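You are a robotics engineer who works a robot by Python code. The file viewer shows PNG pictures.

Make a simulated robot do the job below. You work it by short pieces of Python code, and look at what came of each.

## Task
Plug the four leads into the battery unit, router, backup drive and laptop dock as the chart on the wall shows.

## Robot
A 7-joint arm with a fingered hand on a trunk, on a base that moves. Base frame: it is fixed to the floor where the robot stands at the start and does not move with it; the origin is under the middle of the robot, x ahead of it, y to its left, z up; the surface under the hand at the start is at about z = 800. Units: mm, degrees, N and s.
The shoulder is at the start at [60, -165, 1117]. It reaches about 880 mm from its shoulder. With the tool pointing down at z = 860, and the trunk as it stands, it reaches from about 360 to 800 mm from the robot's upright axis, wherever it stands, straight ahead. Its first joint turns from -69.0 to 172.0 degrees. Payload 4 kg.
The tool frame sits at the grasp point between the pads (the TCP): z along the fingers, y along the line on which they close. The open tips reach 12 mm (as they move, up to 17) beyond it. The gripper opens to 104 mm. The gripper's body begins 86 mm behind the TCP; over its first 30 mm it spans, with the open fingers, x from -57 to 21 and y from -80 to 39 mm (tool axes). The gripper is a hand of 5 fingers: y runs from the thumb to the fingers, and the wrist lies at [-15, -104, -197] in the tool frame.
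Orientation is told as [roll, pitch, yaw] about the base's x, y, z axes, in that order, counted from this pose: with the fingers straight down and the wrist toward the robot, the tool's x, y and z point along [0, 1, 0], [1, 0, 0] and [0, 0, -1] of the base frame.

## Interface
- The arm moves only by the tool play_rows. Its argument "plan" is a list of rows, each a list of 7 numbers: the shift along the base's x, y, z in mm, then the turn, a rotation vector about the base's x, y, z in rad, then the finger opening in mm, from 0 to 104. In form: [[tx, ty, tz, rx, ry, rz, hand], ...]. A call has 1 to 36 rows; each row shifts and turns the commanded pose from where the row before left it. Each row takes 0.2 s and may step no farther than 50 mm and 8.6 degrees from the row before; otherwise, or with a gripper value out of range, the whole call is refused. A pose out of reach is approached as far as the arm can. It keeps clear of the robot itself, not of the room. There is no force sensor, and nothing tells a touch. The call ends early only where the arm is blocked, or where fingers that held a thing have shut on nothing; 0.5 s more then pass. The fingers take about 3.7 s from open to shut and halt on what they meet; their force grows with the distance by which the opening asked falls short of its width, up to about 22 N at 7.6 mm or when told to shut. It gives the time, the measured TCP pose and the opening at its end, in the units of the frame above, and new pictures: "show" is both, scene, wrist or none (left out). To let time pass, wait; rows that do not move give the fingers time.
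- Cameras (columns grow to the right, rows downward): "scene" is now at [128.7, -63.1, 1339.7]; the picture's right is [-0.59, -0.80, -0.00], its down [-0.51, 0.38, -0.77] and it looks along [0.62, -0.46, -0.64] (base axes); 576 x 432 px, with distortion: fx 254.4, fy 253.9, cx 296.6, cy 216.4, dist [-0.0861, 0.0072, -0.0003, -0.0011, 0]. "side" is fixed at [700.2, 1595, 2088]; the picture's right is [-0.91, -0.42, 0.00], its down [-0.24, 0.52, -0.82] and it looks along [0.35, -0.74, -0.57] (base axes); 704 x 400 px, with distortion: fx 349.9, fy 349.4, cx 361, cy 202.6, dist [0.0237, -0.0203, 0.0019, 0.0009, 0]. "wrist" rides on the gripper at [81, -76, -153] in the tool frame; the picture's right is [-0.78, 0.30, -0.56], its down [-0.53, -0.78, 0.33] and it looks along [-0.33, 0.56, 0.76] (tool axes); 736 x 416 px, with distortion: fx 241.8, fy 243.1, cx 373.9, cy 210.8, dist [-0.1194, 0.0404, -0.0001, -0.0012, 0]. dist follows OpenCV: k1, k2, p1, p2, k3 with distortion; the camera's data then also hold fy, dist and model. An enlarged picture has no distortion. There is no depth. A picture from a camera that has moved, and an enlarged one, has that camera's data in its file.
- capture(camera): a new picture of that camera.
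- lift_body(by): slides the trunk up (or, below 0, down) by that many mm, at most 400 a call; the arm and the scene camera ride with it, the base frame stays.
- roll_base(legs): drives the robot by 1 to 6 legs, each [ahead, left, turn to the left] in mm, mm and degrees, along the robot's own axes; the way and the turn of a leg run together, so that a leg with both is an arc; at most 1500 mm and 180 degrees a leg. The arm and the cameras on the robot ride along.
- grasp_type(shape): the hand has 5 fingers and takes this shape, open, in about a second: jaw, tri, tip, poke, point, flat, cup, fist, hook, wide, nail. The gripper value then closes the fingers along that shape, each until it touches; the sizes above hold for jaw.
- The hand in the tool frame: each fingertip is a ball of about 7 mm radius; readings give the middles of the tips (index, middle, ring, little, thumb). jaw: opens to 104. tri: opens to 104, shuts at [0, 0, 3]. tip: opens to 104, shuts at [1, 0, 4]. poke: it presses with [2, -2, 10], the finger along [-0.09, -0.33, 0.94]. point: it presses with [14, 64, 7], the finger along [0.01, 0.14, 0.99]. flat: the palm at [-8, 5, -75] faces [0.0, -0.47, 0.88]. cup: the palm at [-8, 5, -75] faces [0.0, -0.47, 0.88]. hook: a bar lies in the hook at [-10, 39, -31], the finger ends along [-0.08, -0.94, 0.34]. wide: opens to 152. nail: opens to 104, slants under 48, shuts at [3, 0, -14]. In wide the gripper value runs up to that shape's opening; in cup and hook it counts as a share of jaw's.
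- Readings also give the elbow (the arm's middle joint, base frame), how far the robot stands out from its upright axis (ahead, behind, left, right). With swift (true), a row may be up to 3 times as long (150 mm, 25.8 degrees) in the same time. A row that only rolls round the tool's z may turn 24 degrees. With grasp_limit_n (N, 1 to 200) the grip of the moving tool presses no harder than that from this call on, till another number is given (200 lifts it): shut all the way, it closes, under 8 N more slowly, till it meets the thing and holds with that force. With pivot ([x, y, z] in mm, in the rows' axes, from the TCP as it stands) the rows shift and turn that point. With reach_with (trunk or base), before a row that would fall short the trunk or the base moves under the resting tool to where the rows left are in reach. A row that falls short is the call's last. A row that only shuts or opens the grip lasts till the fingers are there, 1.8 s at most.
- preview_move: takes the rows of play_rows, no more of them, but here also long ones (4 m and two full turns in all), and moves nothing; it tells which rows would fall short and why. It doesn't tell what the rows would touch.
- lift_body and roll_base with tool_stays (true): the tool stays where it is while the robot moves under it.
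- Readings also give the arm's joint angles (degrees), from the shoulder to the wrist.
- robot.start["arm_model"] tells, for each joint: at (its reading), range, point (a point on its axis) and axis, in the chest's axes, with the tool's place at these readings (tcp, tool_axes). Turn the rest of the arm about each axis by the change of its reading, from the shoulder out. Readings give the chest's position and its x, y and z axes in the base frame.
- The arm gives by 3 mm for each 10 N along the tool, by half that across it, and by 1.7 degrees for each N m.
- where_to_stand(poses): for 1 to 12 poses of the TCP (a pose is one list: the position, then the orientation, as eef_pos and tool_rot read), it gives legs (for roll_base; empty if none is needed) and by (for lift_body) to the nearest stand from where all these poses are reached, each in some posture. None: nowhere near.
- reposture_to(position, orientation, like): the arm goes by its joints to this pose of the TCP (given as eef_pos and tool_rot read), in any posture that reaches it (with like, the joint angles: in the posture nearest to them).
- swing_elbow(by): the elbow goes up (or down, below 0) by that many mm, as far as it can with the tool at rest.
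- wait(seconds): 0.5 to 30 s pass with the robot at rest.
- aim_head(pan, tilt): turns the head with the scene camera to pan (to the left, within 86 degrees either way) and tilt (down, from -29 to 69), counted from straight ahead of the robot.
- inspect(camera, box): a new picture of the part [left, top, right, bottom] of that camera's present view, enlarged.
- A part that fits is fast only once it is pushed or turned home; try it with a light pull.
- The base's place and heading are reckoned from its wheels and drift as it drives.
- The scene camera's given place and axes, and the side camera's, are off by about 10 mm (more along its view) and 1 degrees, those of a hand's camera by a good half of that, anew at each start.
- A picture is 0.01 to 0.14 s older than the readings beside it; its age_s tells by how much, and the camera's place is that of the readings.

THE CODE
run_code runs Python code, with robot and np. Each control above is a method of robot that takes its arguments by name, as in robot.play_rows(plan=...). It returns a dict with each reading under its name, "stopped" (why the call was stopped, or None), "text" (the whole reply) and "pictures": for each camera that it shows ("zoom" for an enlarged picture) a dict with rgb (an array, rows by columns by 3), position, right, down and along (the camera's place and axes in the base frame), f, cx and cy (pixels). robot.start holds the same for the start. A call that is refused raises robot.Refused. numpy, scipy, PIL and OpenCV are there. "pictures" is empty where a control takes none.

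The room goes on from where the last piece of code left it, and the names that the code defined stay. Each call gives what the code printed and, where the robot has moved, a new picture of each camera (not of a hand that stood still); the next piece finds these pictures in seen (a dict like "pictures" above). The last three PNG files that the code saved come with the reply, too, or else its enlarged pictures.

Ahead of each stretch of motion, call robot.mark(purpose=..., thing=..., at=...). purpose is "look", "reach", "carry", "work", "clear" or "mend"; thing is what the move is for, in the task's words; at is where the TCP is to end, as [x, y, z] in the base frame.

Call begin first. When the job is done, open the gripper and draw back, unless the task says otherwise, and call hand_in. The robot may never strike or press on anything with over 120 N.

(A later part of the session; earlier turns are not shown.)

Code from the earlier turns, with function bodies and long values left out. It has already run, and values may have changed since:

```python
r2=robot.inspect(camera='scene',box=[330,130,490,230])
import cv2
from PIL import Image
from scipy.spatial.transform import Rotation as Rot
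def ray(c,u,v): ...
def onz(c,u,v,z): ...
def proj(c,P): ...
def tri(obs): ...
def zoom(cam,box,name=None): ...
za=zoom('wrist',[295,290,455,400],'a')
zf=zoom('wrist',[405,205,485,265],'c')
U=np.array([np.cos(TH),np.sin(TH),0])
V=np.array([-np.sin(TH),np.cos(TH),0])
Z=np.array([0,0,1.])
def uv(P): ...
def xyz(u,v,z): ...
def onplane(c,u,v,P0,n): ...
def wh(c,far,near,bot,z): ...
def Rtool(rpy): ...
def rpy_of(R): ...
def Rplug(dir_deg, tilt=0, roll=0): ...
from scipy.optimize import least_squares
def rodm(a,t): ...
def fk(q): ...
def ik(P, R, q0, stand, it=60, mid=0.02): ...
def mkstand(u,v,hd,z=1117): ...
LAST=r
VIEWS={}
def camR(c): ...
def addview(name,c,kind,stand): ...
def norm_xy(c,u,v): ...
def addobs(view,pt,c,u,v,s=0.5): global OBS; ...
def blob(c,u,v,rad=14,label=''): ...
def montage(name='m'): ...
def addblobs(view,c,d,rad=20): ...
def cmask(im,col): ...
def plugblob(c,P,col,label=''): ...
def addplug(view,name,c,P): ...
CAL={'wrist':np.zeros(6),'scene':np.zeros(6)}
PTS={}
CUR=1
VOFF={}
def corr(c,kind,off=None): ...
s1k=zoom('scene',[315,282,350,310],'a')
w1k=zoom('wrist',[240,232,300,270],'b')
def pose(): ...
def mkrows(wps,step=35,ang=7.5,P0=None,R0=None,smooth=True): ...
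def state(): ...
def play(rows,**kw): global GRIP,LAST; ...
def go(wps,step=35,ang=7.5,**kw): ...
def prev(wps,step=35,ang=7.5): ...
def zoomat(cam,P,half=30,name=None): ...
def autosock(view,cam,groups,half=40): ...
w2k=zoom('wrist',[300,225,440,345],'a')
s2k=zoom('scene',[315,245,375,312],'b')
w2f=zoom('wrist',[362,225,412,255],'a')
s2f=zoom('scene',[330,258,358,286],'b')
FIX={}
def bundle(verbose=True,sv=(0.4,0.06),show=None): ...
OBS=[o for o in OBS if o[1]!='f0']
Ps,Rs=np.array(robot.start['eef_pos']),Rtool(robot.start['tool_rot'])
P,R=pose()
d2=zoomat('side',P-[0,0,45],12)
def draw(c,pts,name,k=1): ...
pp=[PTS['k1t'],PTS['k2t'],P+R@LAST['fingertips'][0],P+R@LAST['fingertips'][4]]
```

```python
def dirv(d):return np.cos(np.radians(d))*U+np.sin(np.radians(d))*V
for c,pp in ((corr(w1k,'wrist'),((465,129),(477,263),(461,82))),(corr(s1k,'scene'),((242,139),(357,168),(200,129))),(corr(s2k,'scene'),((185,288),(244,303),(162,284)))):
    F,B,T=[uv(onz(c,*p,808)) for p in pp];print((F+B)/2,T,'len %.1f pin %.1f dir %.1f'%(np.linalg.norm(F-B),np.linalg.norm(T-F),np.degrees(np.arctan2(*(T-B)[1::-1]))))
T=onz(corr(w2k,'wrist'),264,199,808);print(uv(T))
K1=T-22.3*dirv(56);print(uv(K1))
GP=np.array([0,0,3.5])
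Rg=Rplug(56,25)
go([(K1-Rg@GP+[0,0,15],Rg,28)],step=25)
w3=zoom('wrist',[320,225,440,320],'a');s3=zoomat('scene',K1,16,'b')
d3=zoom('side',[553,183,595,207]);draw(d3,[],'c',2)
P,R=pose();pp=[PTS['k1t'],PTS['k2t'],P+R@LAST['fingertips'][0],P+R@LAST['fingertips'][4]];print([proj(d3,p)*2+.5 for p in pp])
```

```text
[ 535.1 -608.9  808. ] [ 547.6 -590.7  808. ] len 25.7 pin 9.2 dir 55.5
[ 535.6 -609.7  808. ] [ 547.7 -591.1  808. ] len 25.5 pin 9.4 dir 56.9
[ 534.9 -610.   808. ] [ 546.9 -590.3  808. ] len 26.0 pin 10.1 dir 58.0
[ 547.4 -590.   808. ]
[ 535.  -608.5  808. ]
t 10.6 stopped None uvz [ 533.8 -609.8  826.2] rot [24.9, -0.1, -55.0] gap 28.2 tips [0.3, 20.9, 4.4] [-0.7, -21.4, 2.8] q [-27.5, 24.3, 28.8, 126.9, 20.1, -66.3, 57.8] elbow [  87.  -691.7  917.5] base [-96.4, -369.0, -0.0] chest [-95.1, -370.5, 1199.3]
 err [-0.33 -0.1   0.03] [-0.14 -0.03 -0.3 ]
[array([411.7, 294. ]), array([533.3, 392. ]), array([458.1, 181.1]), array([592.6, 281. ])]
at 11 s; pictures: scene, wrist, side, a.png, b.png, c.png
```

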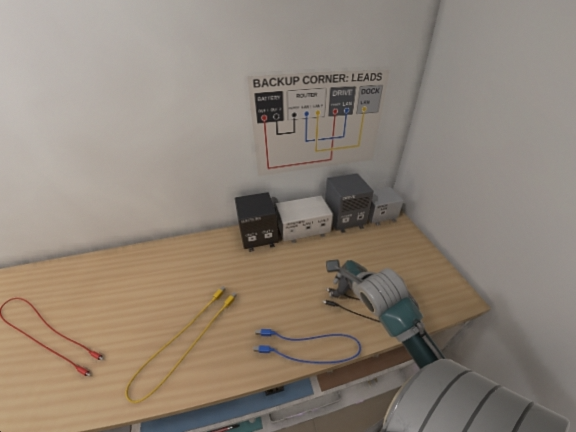

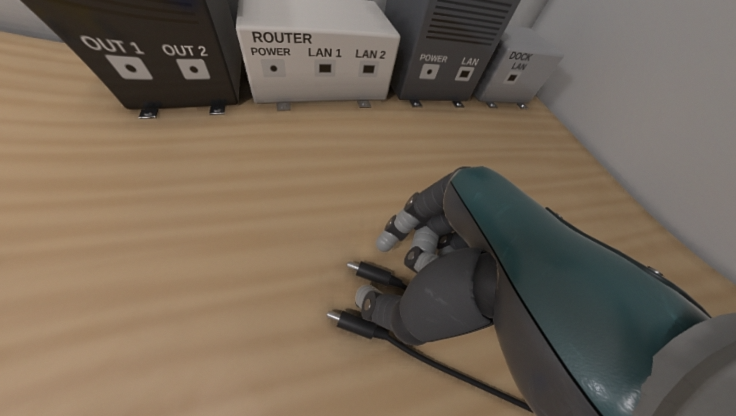

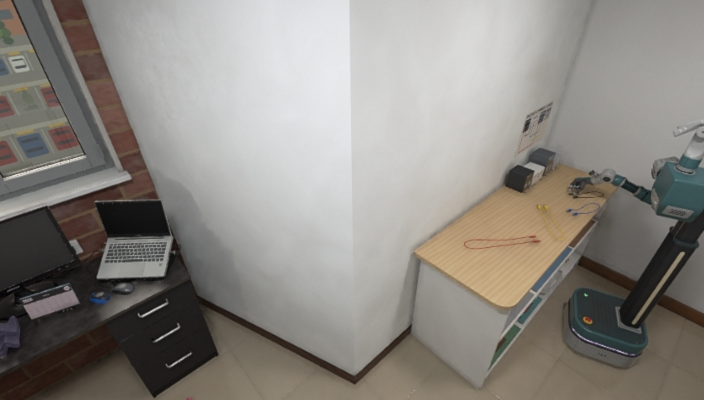

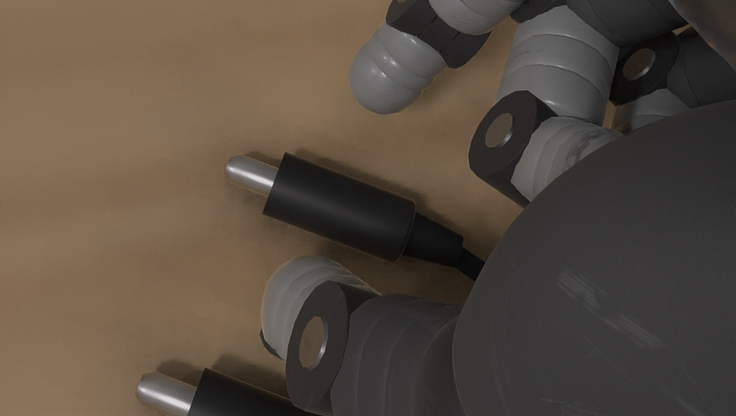

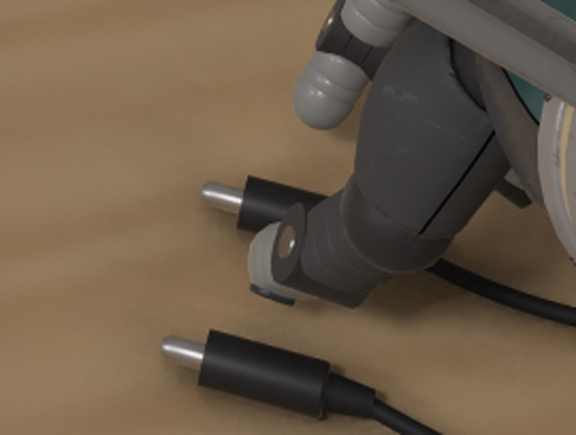

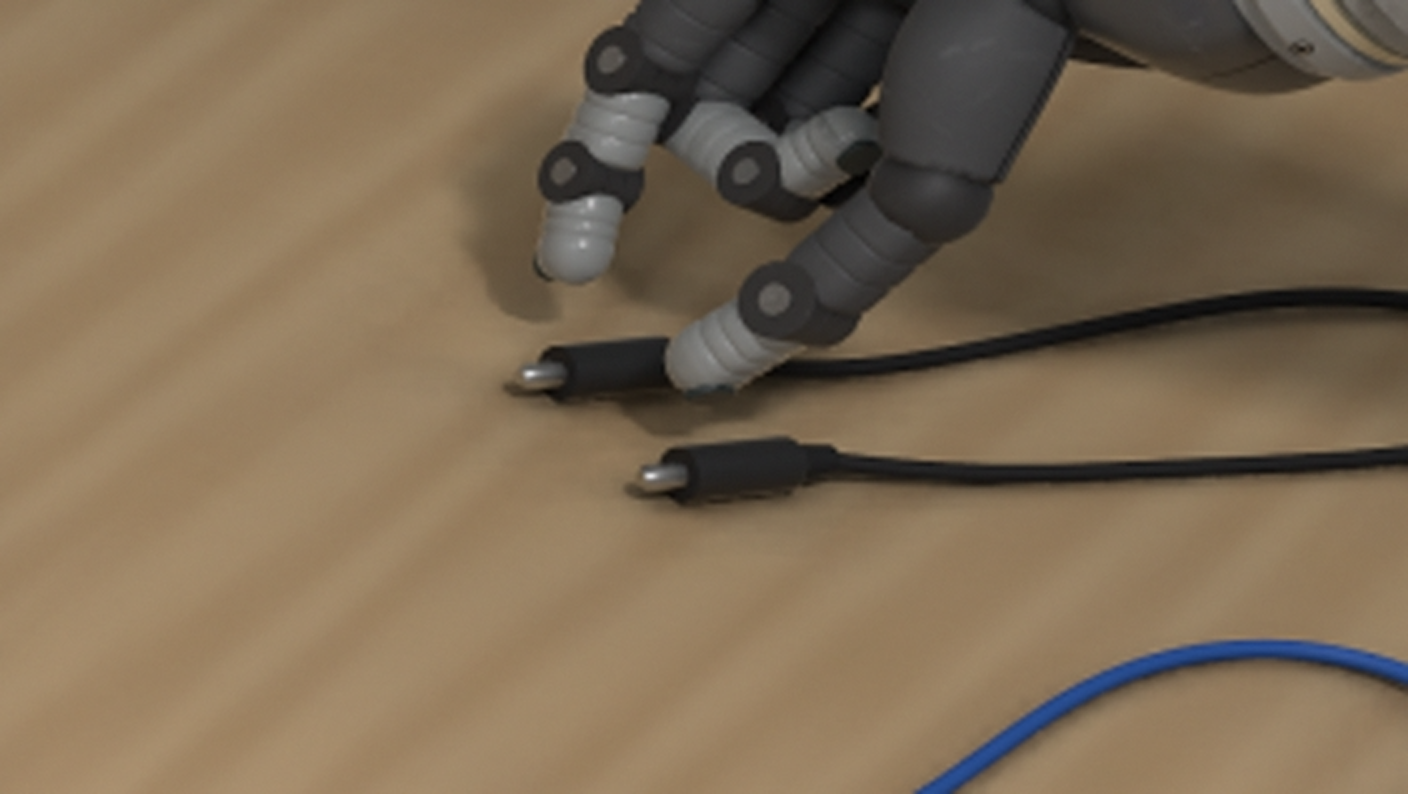

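```python
CAL['side']=np.zeros(6)
def bundle(verbose=True,sv=(0.4,0.06),show=None):
    from collections import Counter
    cnt=Counter(o[1] for o in OBS);obs=[o for o in OBS if cnt[o[1]]>=2 or o[1] in FIX]
    pn=sorted({o[1] for o in obs});vn=sorted({o[0] for o in obs});sn=sorted({VIEWS[v]['stand'] for v in vn}-{CUR})
    X0=[]
    for p in pn:
        A=np.zeros((3,3));b=np.zeros(3)
        for o in obs:
            if o[1]==p:
                w=VIEWS[o[0]];d=w['R']@np.r_[o[2],1];d/=np.linalg.norm(d);M=np.eye(3)-np.outer(d,d);A+=M;b+=M@w['p']
        X0.append(FIX[p][0] if p in FIX else PTS.get(p,np.linalg.solve(A+1e-9*np.eye(3),b)))
    fi=[i for i,p in enumerate(pn) if p in FIX];fX=np.array([FIX[pn[i]][0] for i in fi]);fS=np.array([FIX[pn[i]][1] for i in fi])[:,None]
    iv=np.array([vn.index(o[0]) for o in obs]);ip=np.array([pn.index(o[1]) for o in obs]);xy=np.array([o[2] for o in obs]);sg=np.array([o[3] for o in obs])
    ns,nv=len(sn),len(vn);KN=['wrist','scene','side']
    ki=np.array([KN.index(VIEWS[v]['kind']) for v in vn]);VP=np.array([VIEWS[v]['p'] for v in vn]);VR=np.array([VIEWS[v]['R'] for v in vn]);si=np.array([(sn+[CUR]).index(VIEWS[v]['stand']) for v in vn]);c0=np.array([0,-200,0])
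    def un(x):return x[:18].reshape(3,6),x[18:18+3*ns].reshape(-1,3),x[18+3*ns:18+3*ns+6*nv].reshape(-1,6),x[18+3*ns+6*nv:].reshape(-1,3)
    def res(x):
        k,st,vo,X=un(x);st0=np.r_[st,np.zeros((1,3))][si]
        Q=Rot.from_rotvec(np.radians(st0[:,2:])*Z).as_matrix()
        p=VP+np.einsum('nij,nj->ni',VR,k[ki,:3])+vo[:,:3];p=np.einsum('nij,nj->ni',Q,p-c0)+c0+st0*[1,1,0]
        R=Q@Rot.from_rotvec(np.radians(vo[:,3:])).as_matrix()@VR@Rot.from_rotvec(np.radians(k[ki,3:])).as_matrix()
        q=np.einsum('ni,nij->nj',X[ip]-p[iv],R[iv])
        return np.r_[((q[:,:2]/q[:,2:]-xy)/sg[:,None]).ravel(),(k/[[4,4,7,.5,.5,.5],[7,7,12,.8,.8,.8],[7,7,12,.8,.8,.8]]).ravel(),(st/[6,6,.6]).ravel(),(vo/np.repeat(sv,3)).ravel(),((X[fi]-fX)/fS).ravel()]
    sol=least_squares(res,np.r_[CAL['wrist'],CAL['scene'],CAL['side'],np.zeros(3*ns+6*nv),np.ravel(X0)],loss='soft_l1',f_scale=3,x_scale='jac')
    k,st,vo,X=un(sol.x);sd=un(np.sqrt(np.diag(np.linalg.inv(sol.jac.T@sol.jac))))
    for i,n in enumerate(KN):CAL[n]=k[i]
    for i,p in enumerate(pn):PTS[p]=X[i]
    for i,v in enumerate(vn):VOFF[v]=vo[i]
    e=np.linalg.norm(sol.fun[:2*len(obs)].reshape(-1,2),axis=1)
    with np.printoptions(precision=2):
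        for i,n in enumerate(KN):print(n,k[i],sd[0][i])
        print('stands',st.tolist(),'rms %.2f'%np.sqrt((e**2).mean()),[(o[0],o[1],round(float(x),1)) for o,x in zip(obs,e) if x>3])
        if verbose:
            for i,v in enumerate(vn):print(v,vo[i])
    for i,p in enumerate(pn):
        if (p[0]!='c' and show is None) or (show and p in show):print(p,uv(X[i]),sd[3][i],uv(X[i]-FIX[p][0]) if p in FIX else '')
addview('D',seen['side'],'side',1);addview('W3',seen['wrist'],'wrist',1);addview('S3',seen['scene'],'scene',1)
def h2(u,v):return (u-.5)/2,(v-.5)/2
addobs('D','k1t',d3,*h2(519,381),1);addobs('D','k2t',d3,*h2(640,481),1);addobs('D','f2',d2,*h2(836,276),1);addobs('D','t2',d2,*h2(965,382),1.5);addobs('D','f3',d3,*h2(576,252),1);addobs('D','t3',d3,*h2(698,364),1.5)
addobs('W3','k1t',w3,227,168,1.5);addobs('W3','k2t',w3,137,386,1.5);addobs('W3','f3',w3,382,81,1.5);addobs('W3','t3',w3,301,293,4)
addobs('S3','k1t',s3,202,193,1.5);addobs('S3','k2t',s3,162,347,1.5);addobs('S3','f3',s3,322,101,1.5);addobs('S3','t3',s3,279,258,3)
addobs('S2','t2',s2f,188,308,3);addobs('W2','t2',w2k,351,233,4)
FIX['f2']=(FIX['f2'][0],10);FIX['f3']=(P+R@LAST['fingertips'][0],10);FIX['t3']=(P+R@LAST['fingertips'][4],10)
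autosock('W3','wrist',[['out1','out2'],['rpow','lan1','lan2'],['dpow','dlan','dock']])
for g in (['b1','b2'],['y1','y2'],['r1','r2']):
    zz=zoomat('side',PTS[g[0]]-30*U-20*Z,16)
    for n in g:addplug('D',n,zz,PTS[n]-26*U-22*Z)
montage('m')
bundle(verbose=False)
for n in ('f3','t3'):print(n,R.T@(PTS[n]-P))
```

```text
wrist [ 0.29 -6.9   7.87  0.07 -0.71 -0.33] [1.41 1.11 4.02 0.12 0.12 0.18]
scene [ 9.31  0.48 -0.48 -0.4   0.48  0.33] [1.98 2.32 3.97 0.13 0.14 0.16]
side [ 1.56 -1.19 25.96  0.27 -0.12 -0.41] [6.14 5.87 9.69 0.19 0.17 0.24]
stands [[-0.1094049372629757, -0.9287443399257237, -0.13274754452958948]] rms 0.61 []
b1 [ 468.1 -408.3  816.6] [1.9 1.4 3.7] 
b2 [ 429.6 -396.3  816.6] [2.  1.4 3.7] 
dlan [ 757.8 -799.8  853.9] [1.9 1.6 3.9] 
dock [ 756.9 -888.5  854. ] [2.  1.8 3.9] 
dpow [ 758.3 -744.1  853.7] [1.9 1.5 3.9] 
f2 [ 546.5 -622.5  901. ] [1.7 1.4 3.7] [-1.3 -0.5  6.2]
f3 [ 549.6 -619.6  829.8] [1.7 1.4 3.8] [-2.7  0.2  7.5]
k1t [ 545.6 -591.3  812.3] [1.7 1.3 3.8] 
k2t [ 512.5 -568.9  812.8] [1.7 1.3 3.7] 
lan1 [ 759.7 -609.5  853.4] [1.8 1.3 3.8] 
lan2 [ 759.1 -661.3  853.5] [1.8 1.3 3.8] 
out1 [ 761.6 -423.9  852.8] [1.8 1.4 3.7] 
out2 [ 761.2 -475.8  852.9] [1.8 1.3 3.7] 
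r1 [515.   -0.8 814.7] [2.6 1.8 3.7] 
r2 [482.7  22.3 814.7] [2.7 1.8 3.7] 
rpow [ 760.4 -553.7  853.1] [1.8 1.3 3.8] 
t2 [ 512.1 -598.4  900.5] [1.8 1.5 3.8] 
t3 [ 516.5 -595.8  828.4] [1.8 1.4 3.8] [0.1 1.5 5.1]
y1 [ 610. -301.  815.] [2.  1.4 3.7] 
y2 [ 581.6 -328.8  814.9] [2.  1.4 3.7] 
f3 [ 2.3 18.6 -2.9]
t3 [  2.6 -22.2  -1.3]
at 11 s; pictures: m.png
```

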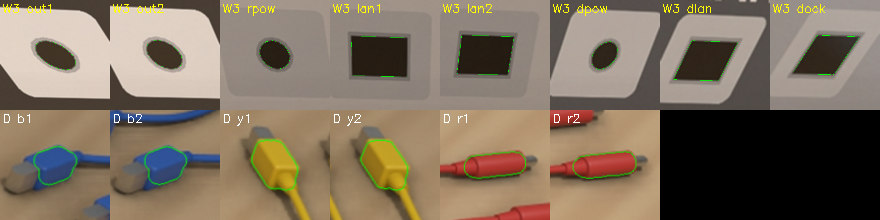

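```python
P,R=pose()
Pg=P-1.5*V-15*Z
go([(Pg,Rg,24)],step=8)
play([[0,0,0,0,0,0,0]]*2)
w4=zoom('wrist',[320,225,440,320],'a');s4=zoomat('scene',K1,16,'b')
d4=zoom('side',[553,183,595,207],'c')
```

```text
t 11.6 stopped None uvz [ 533.5 -611.8  812. ] rot [24.9, 0.0, -54.4] gap 24.8 tips [-0.8, 20.2, 3.8] [-0.2, -19.3, 2.7] q [-28.1, 23.6, 28.3, 125.1, 19.9, -63.6, 56.8] elbow [  84.7 -692.9  918.3] base [-96.4, -369.0, -0.0] chest [-95.4, -370.3, 1199.4]
 err [-0.3  -0.54  0.8 ] [-0.08  0.06  0.3 ]
t 13.6 stopped None uvz [ 533.2 -611.5  812.2] rot [25.1, 0.0, -54.4] gap 3.4 tips [0.7, 7.4, 3.6] [1.0, -11.9, 2.4] q [-28.0, 23.6, 28.3, 125.1, 20.0, -63.7, 56.8] elbow [  84.7 -692.9  918.3] base [-96.4, -368.9, -0.0] chest [-95.9, -369.8, 1197.8]
at 14 s; pictures: scene, wrist, side, a.png, b.png, c.png
```

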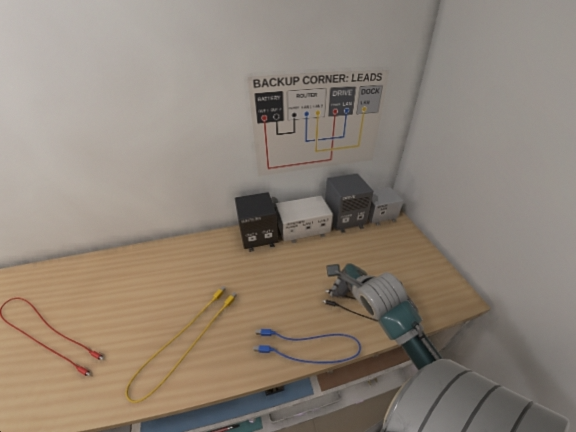

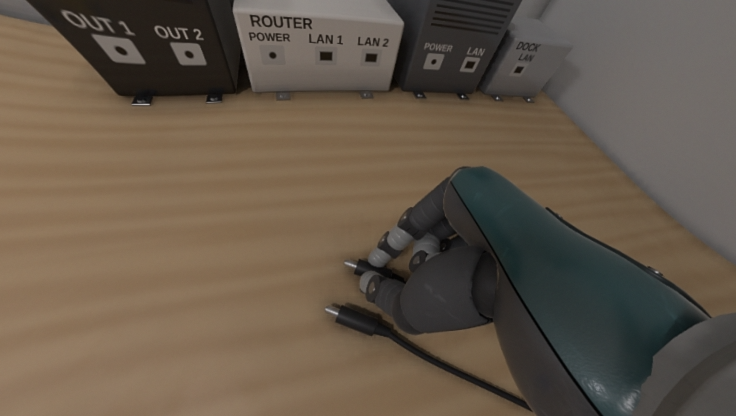

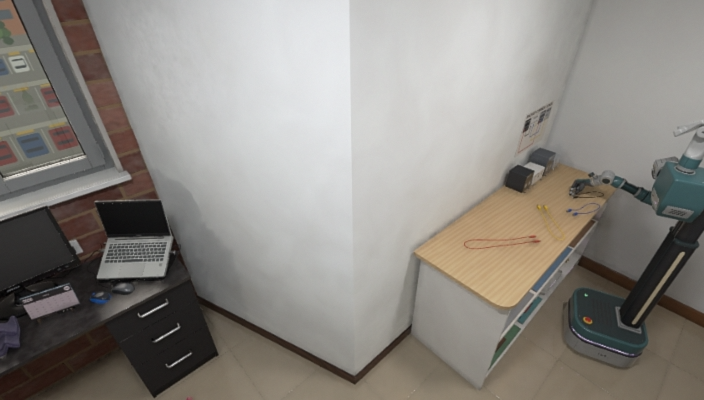

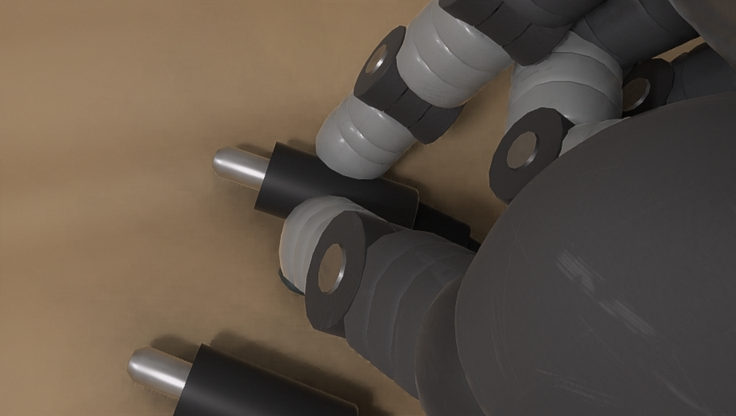

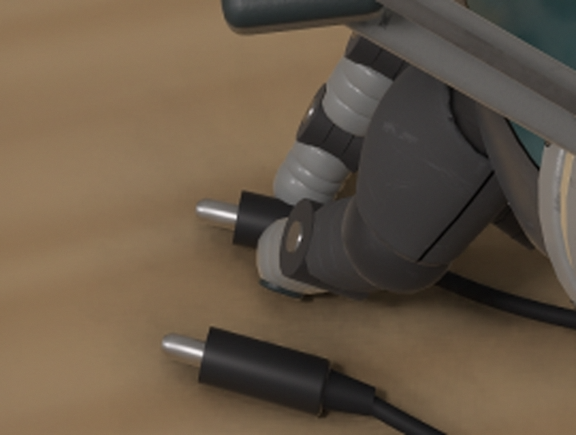

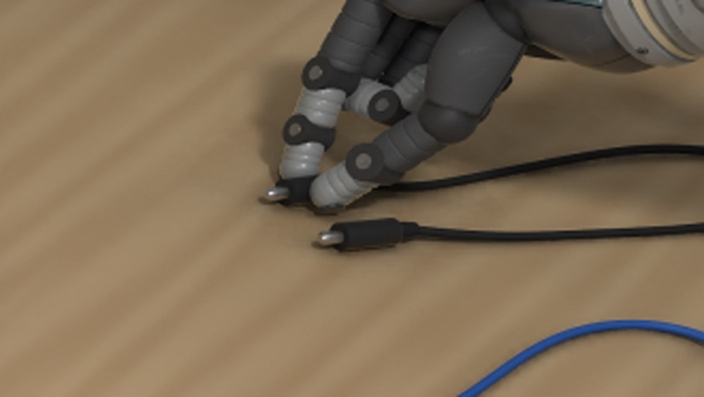

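```python
cw,cs,cd=corr(w4,'wrist'),corr(s4,'scene'),corr(d4,'side')
T,e=tri([(cw,213,160),(cs,196,209),(cd,266,196)]);print(uv(T),e)
T2,e=tri([(cw,128,361),(cs,162,343),(cd,319,239)]);print(uv(T2),e)
I,e=tri([(cw,351,145),(cs,304,184),(cd,299,168)]);print(uv(I),e)
H,e=tri([(cw,317,236),(cs,288,252),(cd,326,189)]);print(uv(H),e)
B=np.array([dirv(56),dirv(-34),Z]);print(B@(I-T),B@(H-T))
d4b=zoom('side',[565,191,579,200],'a');w4b=zoom('wrist',[345,245,405,292],'b')
print(LAST['text'])
```

```text
[ 541.7 -588.4  812.1] [0.1, 0.3, 0.2]
[ 513.  -569.2  812.6] [0.3, 0.2, 0.2]
[ 538.  -611.7  817.4] [0.5, 0.4, 0.3]
[ 523.5 -601.7  817.8] [0.4, 0.5, 0.4]
[-21.4   9.9   5.2] [-21.2  -7.6   5.6]
t: 13.6
eef_pos: [282.6, -760.5, 812.2]
tool_rot: [25.1, 0.0, -54.4]
finger_gap: 3.4
shape: tip
fingertips: [[0.7, 7.4, 3.6], [-8.9, -3.9, -55.0], [-25.1, -7.5, -62.0], [-36.3, -7.8, -68.2], [1.0, -11.9, 2.4]]
joint angles: [-28.0, 23.6, 28.3, 125.1, 20.0, -63.7, 56.8]
elbow: [-165.7, -678.1, 918.3]
joints allow a turn about the tool's z of: [240.0, -50.0]
trunk travel left (down, up): [-692.0, 218.0]
robot x, y, heading: [-96.4, -368.9, -0.0]
stands out: [398.0, 240.0, 240.0, 465.0]
chest position: [-95.9, -369.8, 1197.8]
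chest axes: [[1.0, -0.0005, 0.0002], [0.0005, 1.0, 0.0026], [-0.0002, -0.0026, 1.0]]
head pan, tilt: [-36.5, 39.5]
at 14 s; pictures: a.png, b.png
```

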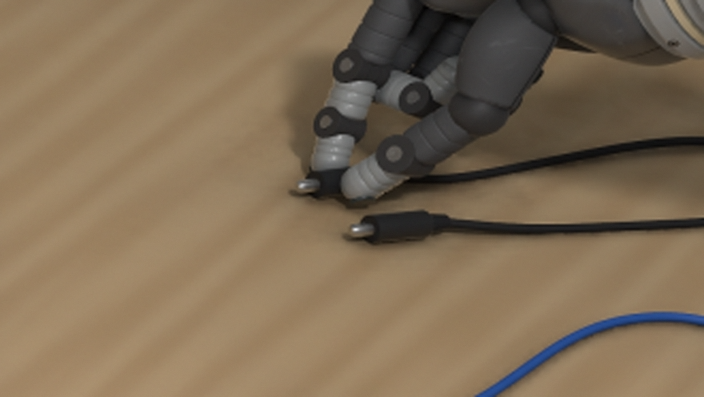

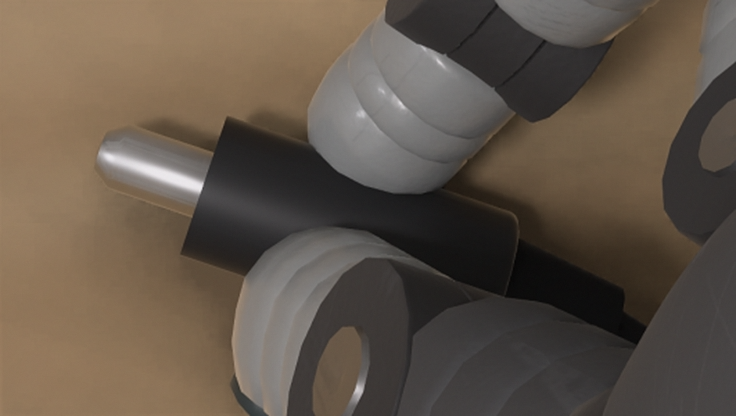

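```python
robot.mark(purpose='mend',thing='black lead, first plug',at=[float(x) for x in pose()[0]-4*Z])
play([[0,0,0,0,0,0,26]])
d=-2*dirv(-34)-4*Z
play([[*map(float,d),0,0,0,26]])
w4=zoom('wrist',[320,225,440,320],'a');s4=zoomat('scene',K1,16,'b')
d4=zoom('side',[553,183,595,207]);draw(d4,[],'c',2)
print(LAST['fingertips'])
```

```text
t 15.1 stopped None uvz [ 532.8 -610.   810.4] rot [24.9, 0.2, -54.5] gap 29.8 tips [0.9, 14.6, 1.2] [0.5, -13.5, 0.1] q [-28.0, 23.6, 28.1, 124.9, 19.9, -63.7, 56.8] elbow [  84.7 -692.9  918.3] base [-96.4, -369.0, -0.0] chest [-95.5, -370.1, 1197.8]
t 15.9 stopped None uvz [ 531.7 -609.2  810.2] rot [25.1, -0.1, -54.3] gap 21.4 tips [1.2, 16.1, 3.0] [1.7, -11.9, 2.0] q [-28.1, 23.3, 28.1, 124.9, 19.6, -63.1, 56.7] elbow [  79.8 -689.   917.9] base [-96.4, -369.0, -0.0] chest [-96.1, -369.7, 1197.9]
[[1.2, 16.1, 3.0], [-8.3, -3.0, -54.7], [-24.7, -5.6, -61.6], [-36.3, -6.9, -68.6], [1.7, -11.9, 2.0]]
at 16 s; pictures: scene, wrist, side, a.png, b.png, c.png
```

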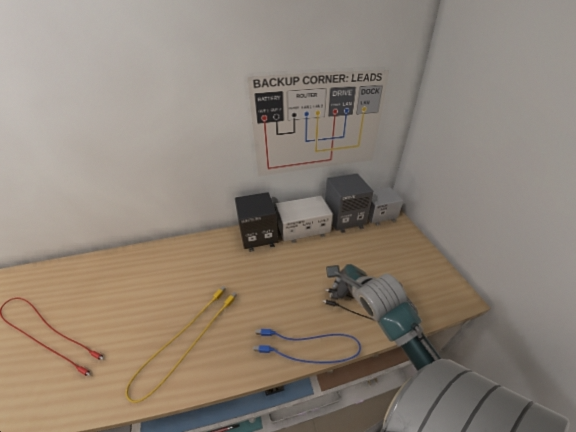

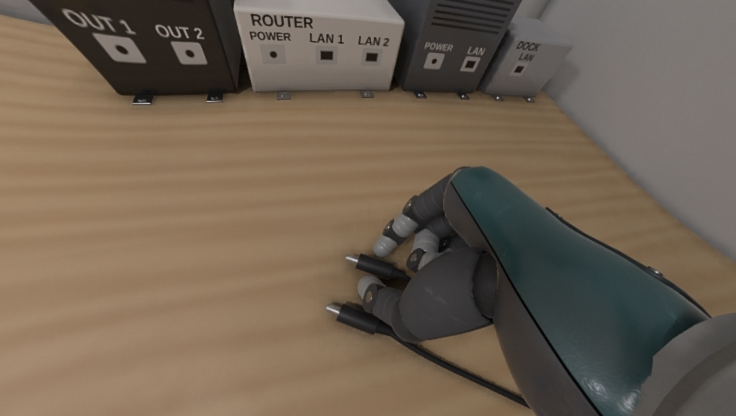

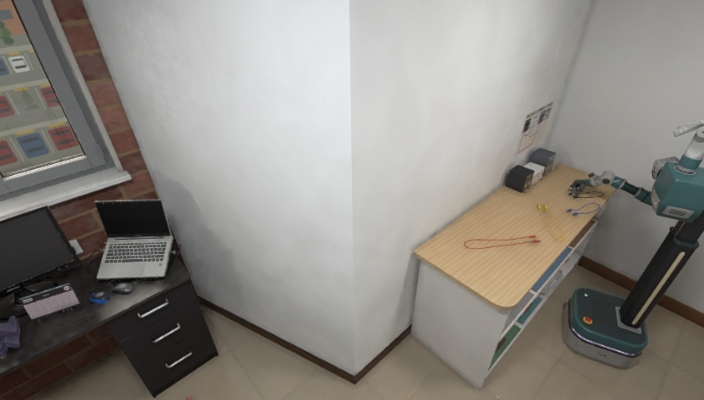

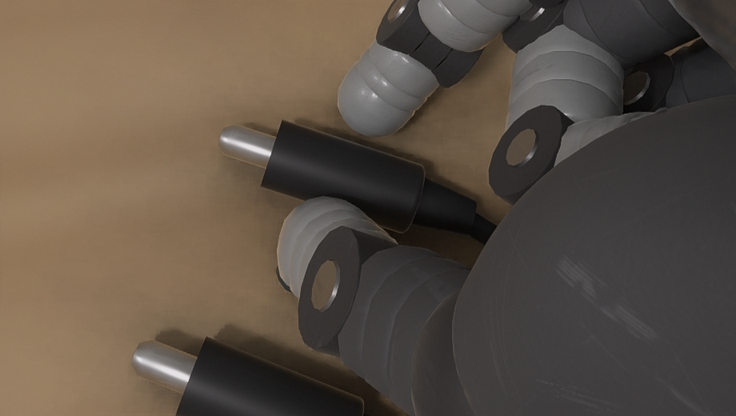

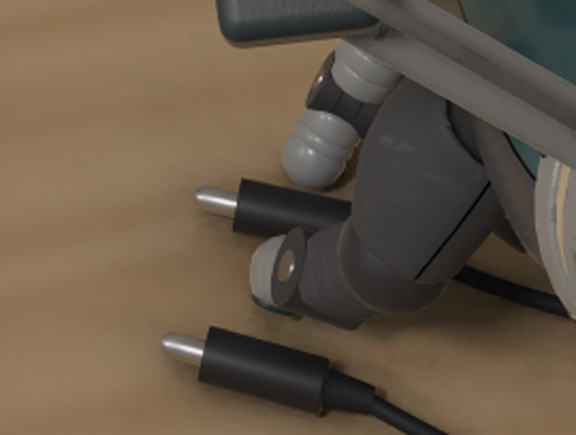

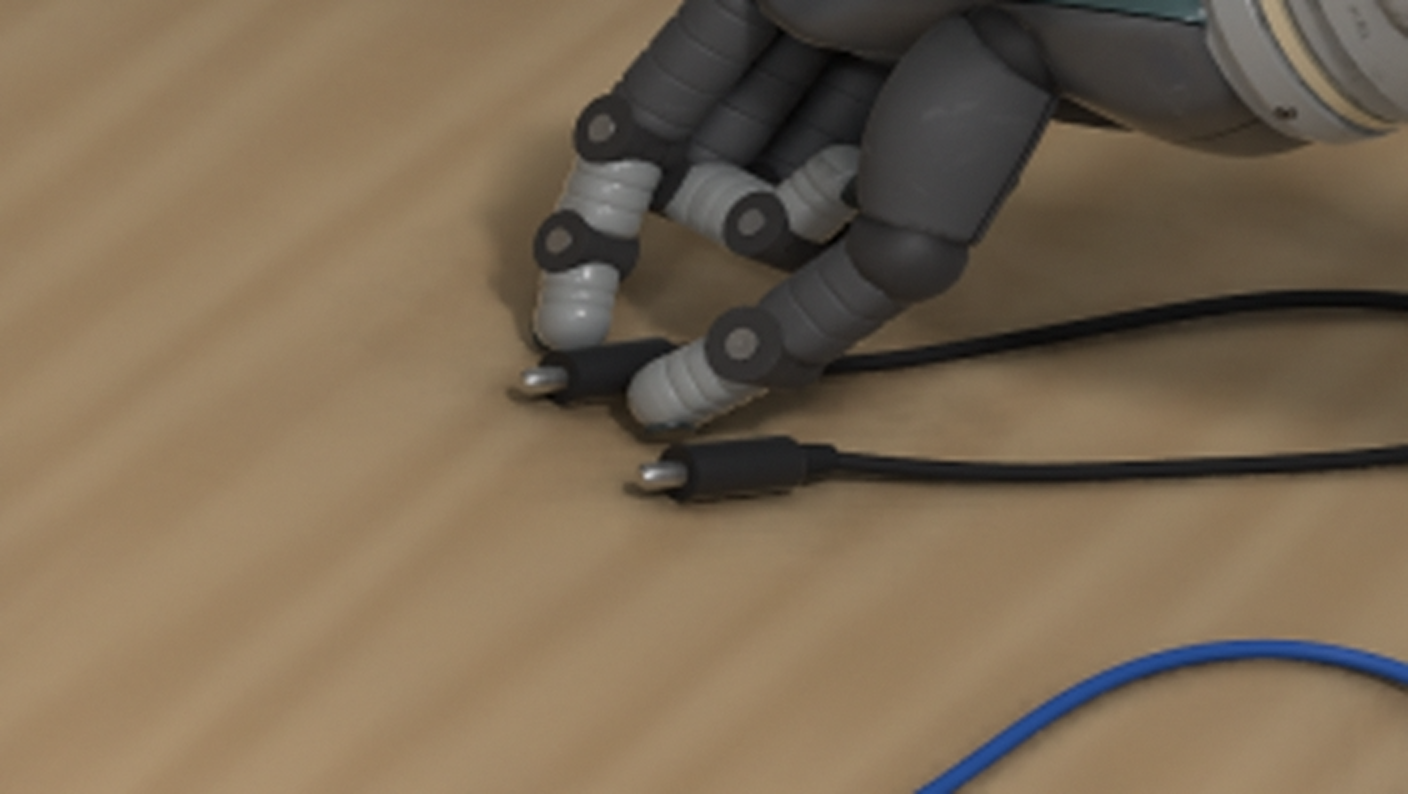

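```python
cw,cs,cd=corr(w4,'wrist'),corr(s4,'scene'),corr(d4,'side')
T,e=tri([(cw,219,139),(cs,196,196),(cd,*h2(522,383))]);print(uv(T),e)
I,e=tri([(cw,371,102),(cs,313,160),(cd,*h2(573,317))]);H,e=tri([(cw,314,237),(cs,281,271),(cd,*h2(659,395))]);print(B@(I-T),B@(H-T))
robot.mark(purpose='reach',thing='black lead, first plug',at=[float(x) for x in pose()[0]])
play([[0,0,2.5,0,0,0,26],[0,0,0,0,0,0,0],[0,0,0,0,0,0,0]])
w4=zoom('wrist',[320,225,440,320],'a');s4=zoomat('scene',K1,16,'b')
d4=zoom('side',[553,183,595,207],'c')
```

```text
[ 543.8 -588.6  813.3] [1.0, 0.9, 0.4]
[-22.6  15.3   3.5] [-21.5 -12.6   2.6]
t 17.3 stopped None uvz [ 531.8 -609.3  812.4] rot [25.1, -0.1, -54.4] gap 15.2 tips [0.6, 11.2, 2.1] [1.1, -9.4, 1.0] q [-28.1, 23.3, 28.1, 125.1, 19.6, -63.5, 56.8] elbow [  79.8 -689.   917.9] base [-96.4, -368.9, -0.0] chest [-96.0, -369.8, 1197.8]
at 17 s; pictures: scene, wrist, side, a.png, b.png, c.png
```

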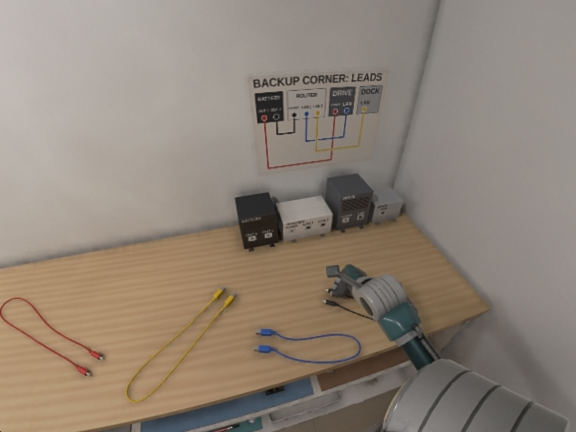

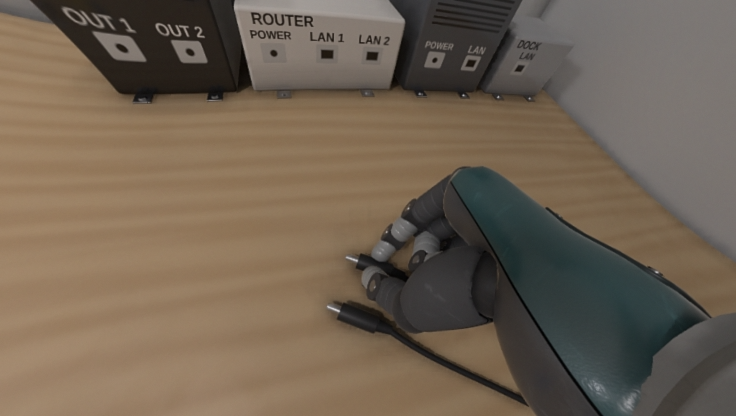

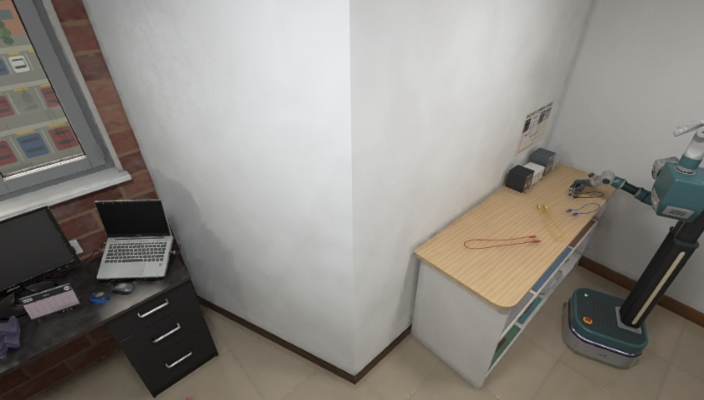

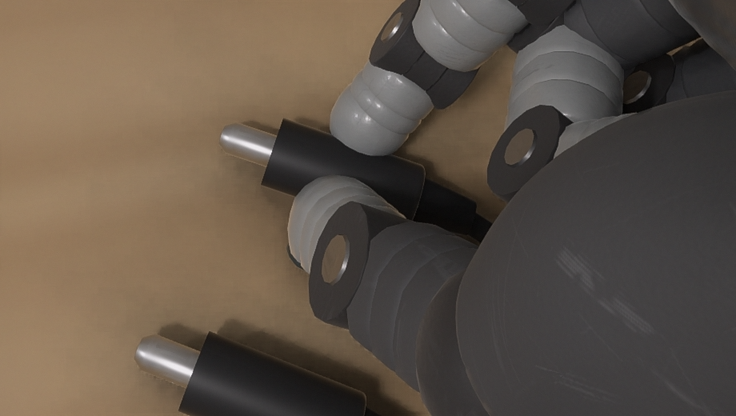

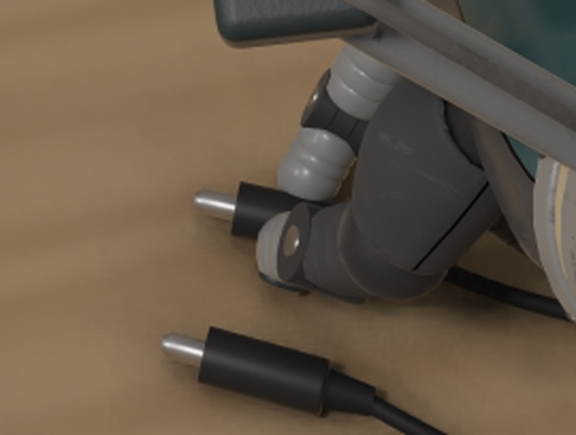

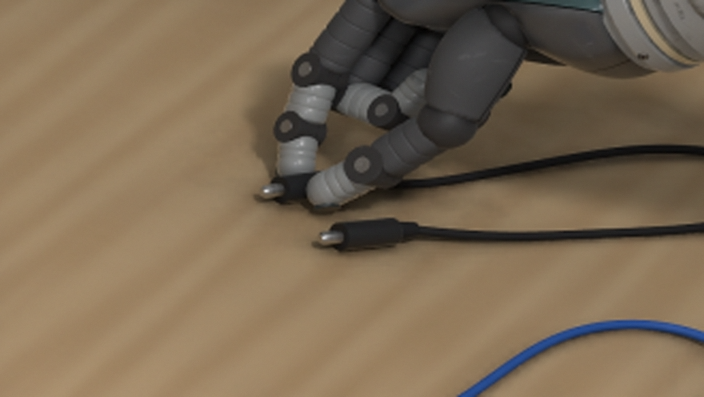

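```python
robot.mark(purpose='carry',thing='black lead, first plug to router POWER',at=[float(x) for x in PTS['rpow']-40*U])
play([[0,0,3,0,0,0,0],[0,0,5,0,0,0,0],[0,0,5,0,0,0,0]])
w4=zoom('wrist',[320,225,440,320],'a');s4=zoomat('scene',K1+10*Z,16,'b')
d4=zoom('side',[553,183,595,207],'c')
```

```text
t 18.4 stopped None uvz [ 531.5 -609.7  821.9] rot [25.2, 0.1, -54.4] gap 6.2 tips [2.1, 7.6, 2.3] [-0.8, -4.0, 1.3] q [-28.4, 24.6, 28.7, 126.8, 20.5, -65.3, 58.0] elbow [  83.9 -696.6  922.5] base [-96.4, -369.0, -0.0] chest [-97.1, -370.9, 1196.6]
at 18 s; pictures: scene, wrist, side, a.png, b.png, c.png
```

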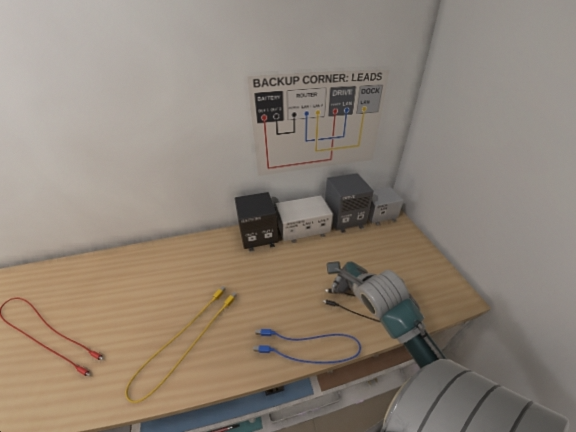

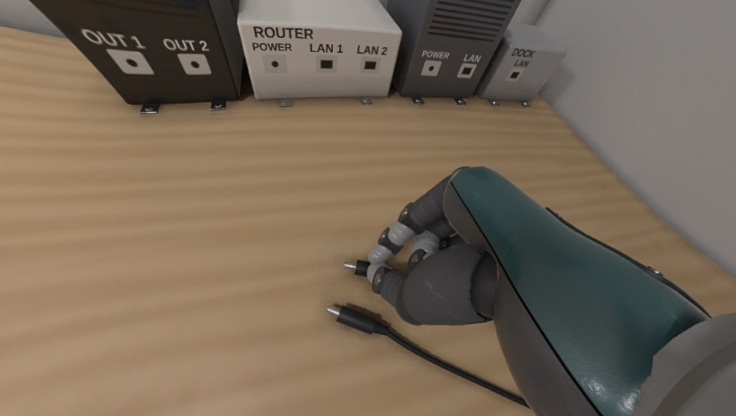

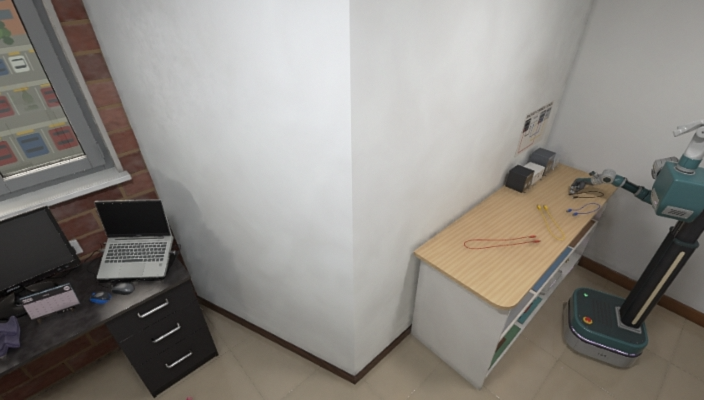

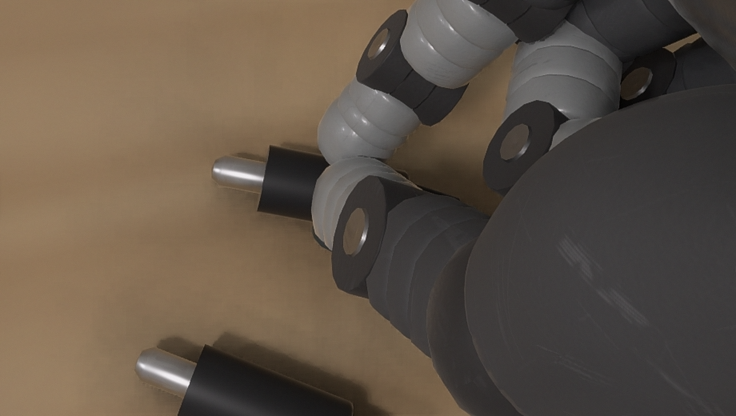

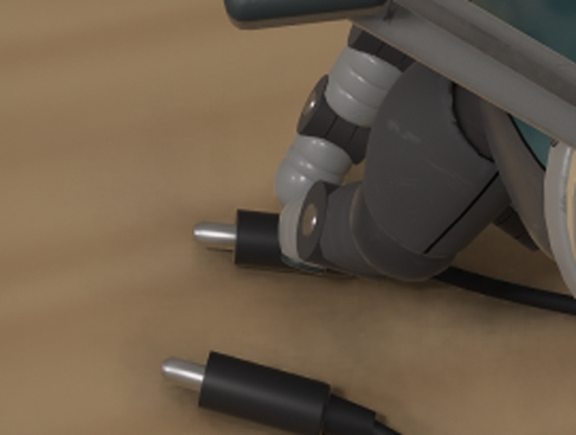

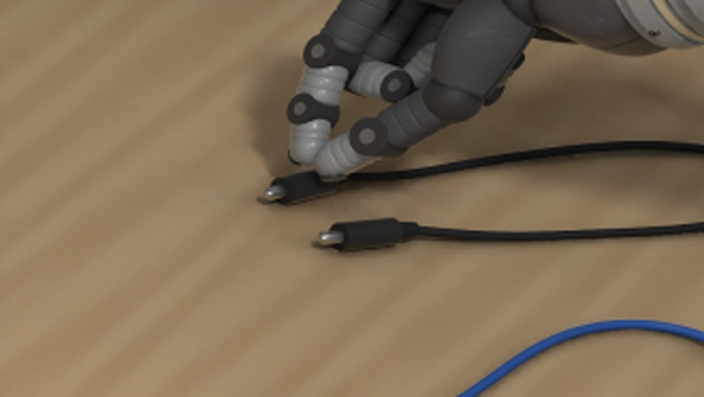

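```python
robot.mark(purpose='mend',thing='black lead, first plug',at=[float(x) for x in pose()[0]+15*Z])
play([[0,0,6,0,0,0,20],[0,0,9,0,0,0,40]])
LAST=robot.grasp_type(shape='nail');state();print(LAST['fingertips'])
play([[0,0,0,0,0,0,24]]);print(LAST['fingertips'])
w4=zoom('wrist',[320,205,460,320],'a');s4=zoomat('scene',K1+25*Z,22,'b')
d4=zoom('side',[553,178,600,205]);draw(d4,[],'c',2)
```

```text
t 19.4 stopped None uvz [ 531.8 -610.1  836.9] rot [25.2, 0.0, -54.4] gap 36.7 tips [1.3, 26.2, 3.8] [-0.2, -27.6, 2.6] q [-28.1, 25.6, 30.0, 128.5, 21.8, -67.7, 58.3] elbow [  90.9 -699.9  921.1] base [-96.4, -369.0, -0.0] chest [-97.0, -371.0, 1196.7]
t 20.3 stopped None uvz [ 531.6 -609.7  836.6] rot [25.2, 0.1, -54.4] gap 98.5 tips [-0.2, 57.6, 3.1] [-0.5, -57.4, 2.0] q [-28.1, 25.6, 29.9, 128.5, 21.7, -67.7, 58.3] elbow [  90.9 -699.9  921.1] base [-96.4, -368.9, -0.0] chest [-97.1, -371.0, 1196.7]
[[-0.2, 57.6, 3.1], [-8.8, -3.6, -47.4], [-25.0, -6.5, -56.5], [-35.7, -7.9, -61.8], [-0.5, -57.4, 2.0]]
t 22.4 stopped None uvz [ 531.6 -609.7  836.6] rot [25.2, 0.1, -54.4] gap 24.4 tips [1.3, 19.3, -13.9] [2.3, -20.0, -14.6] q [-28.1, 25.6, 29.9, 128.5, 21.7, -67.7, 58.3] elbow [  90.9 -699.9  921.1] base [-96.4, -369.0, -0.0] chest [-97.0, -371.0, 1196.7]
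[[1.3, 19.3, -13.9], [-8.8, -3.6, -47.4], [-25.0, -6.5, -56.5], [-37.6, -8.2, -62.1], [2.3, -20.0, -14.6]]
at 22 s; pictures: scene, wrist, side, a.png, b.png, c.png
```

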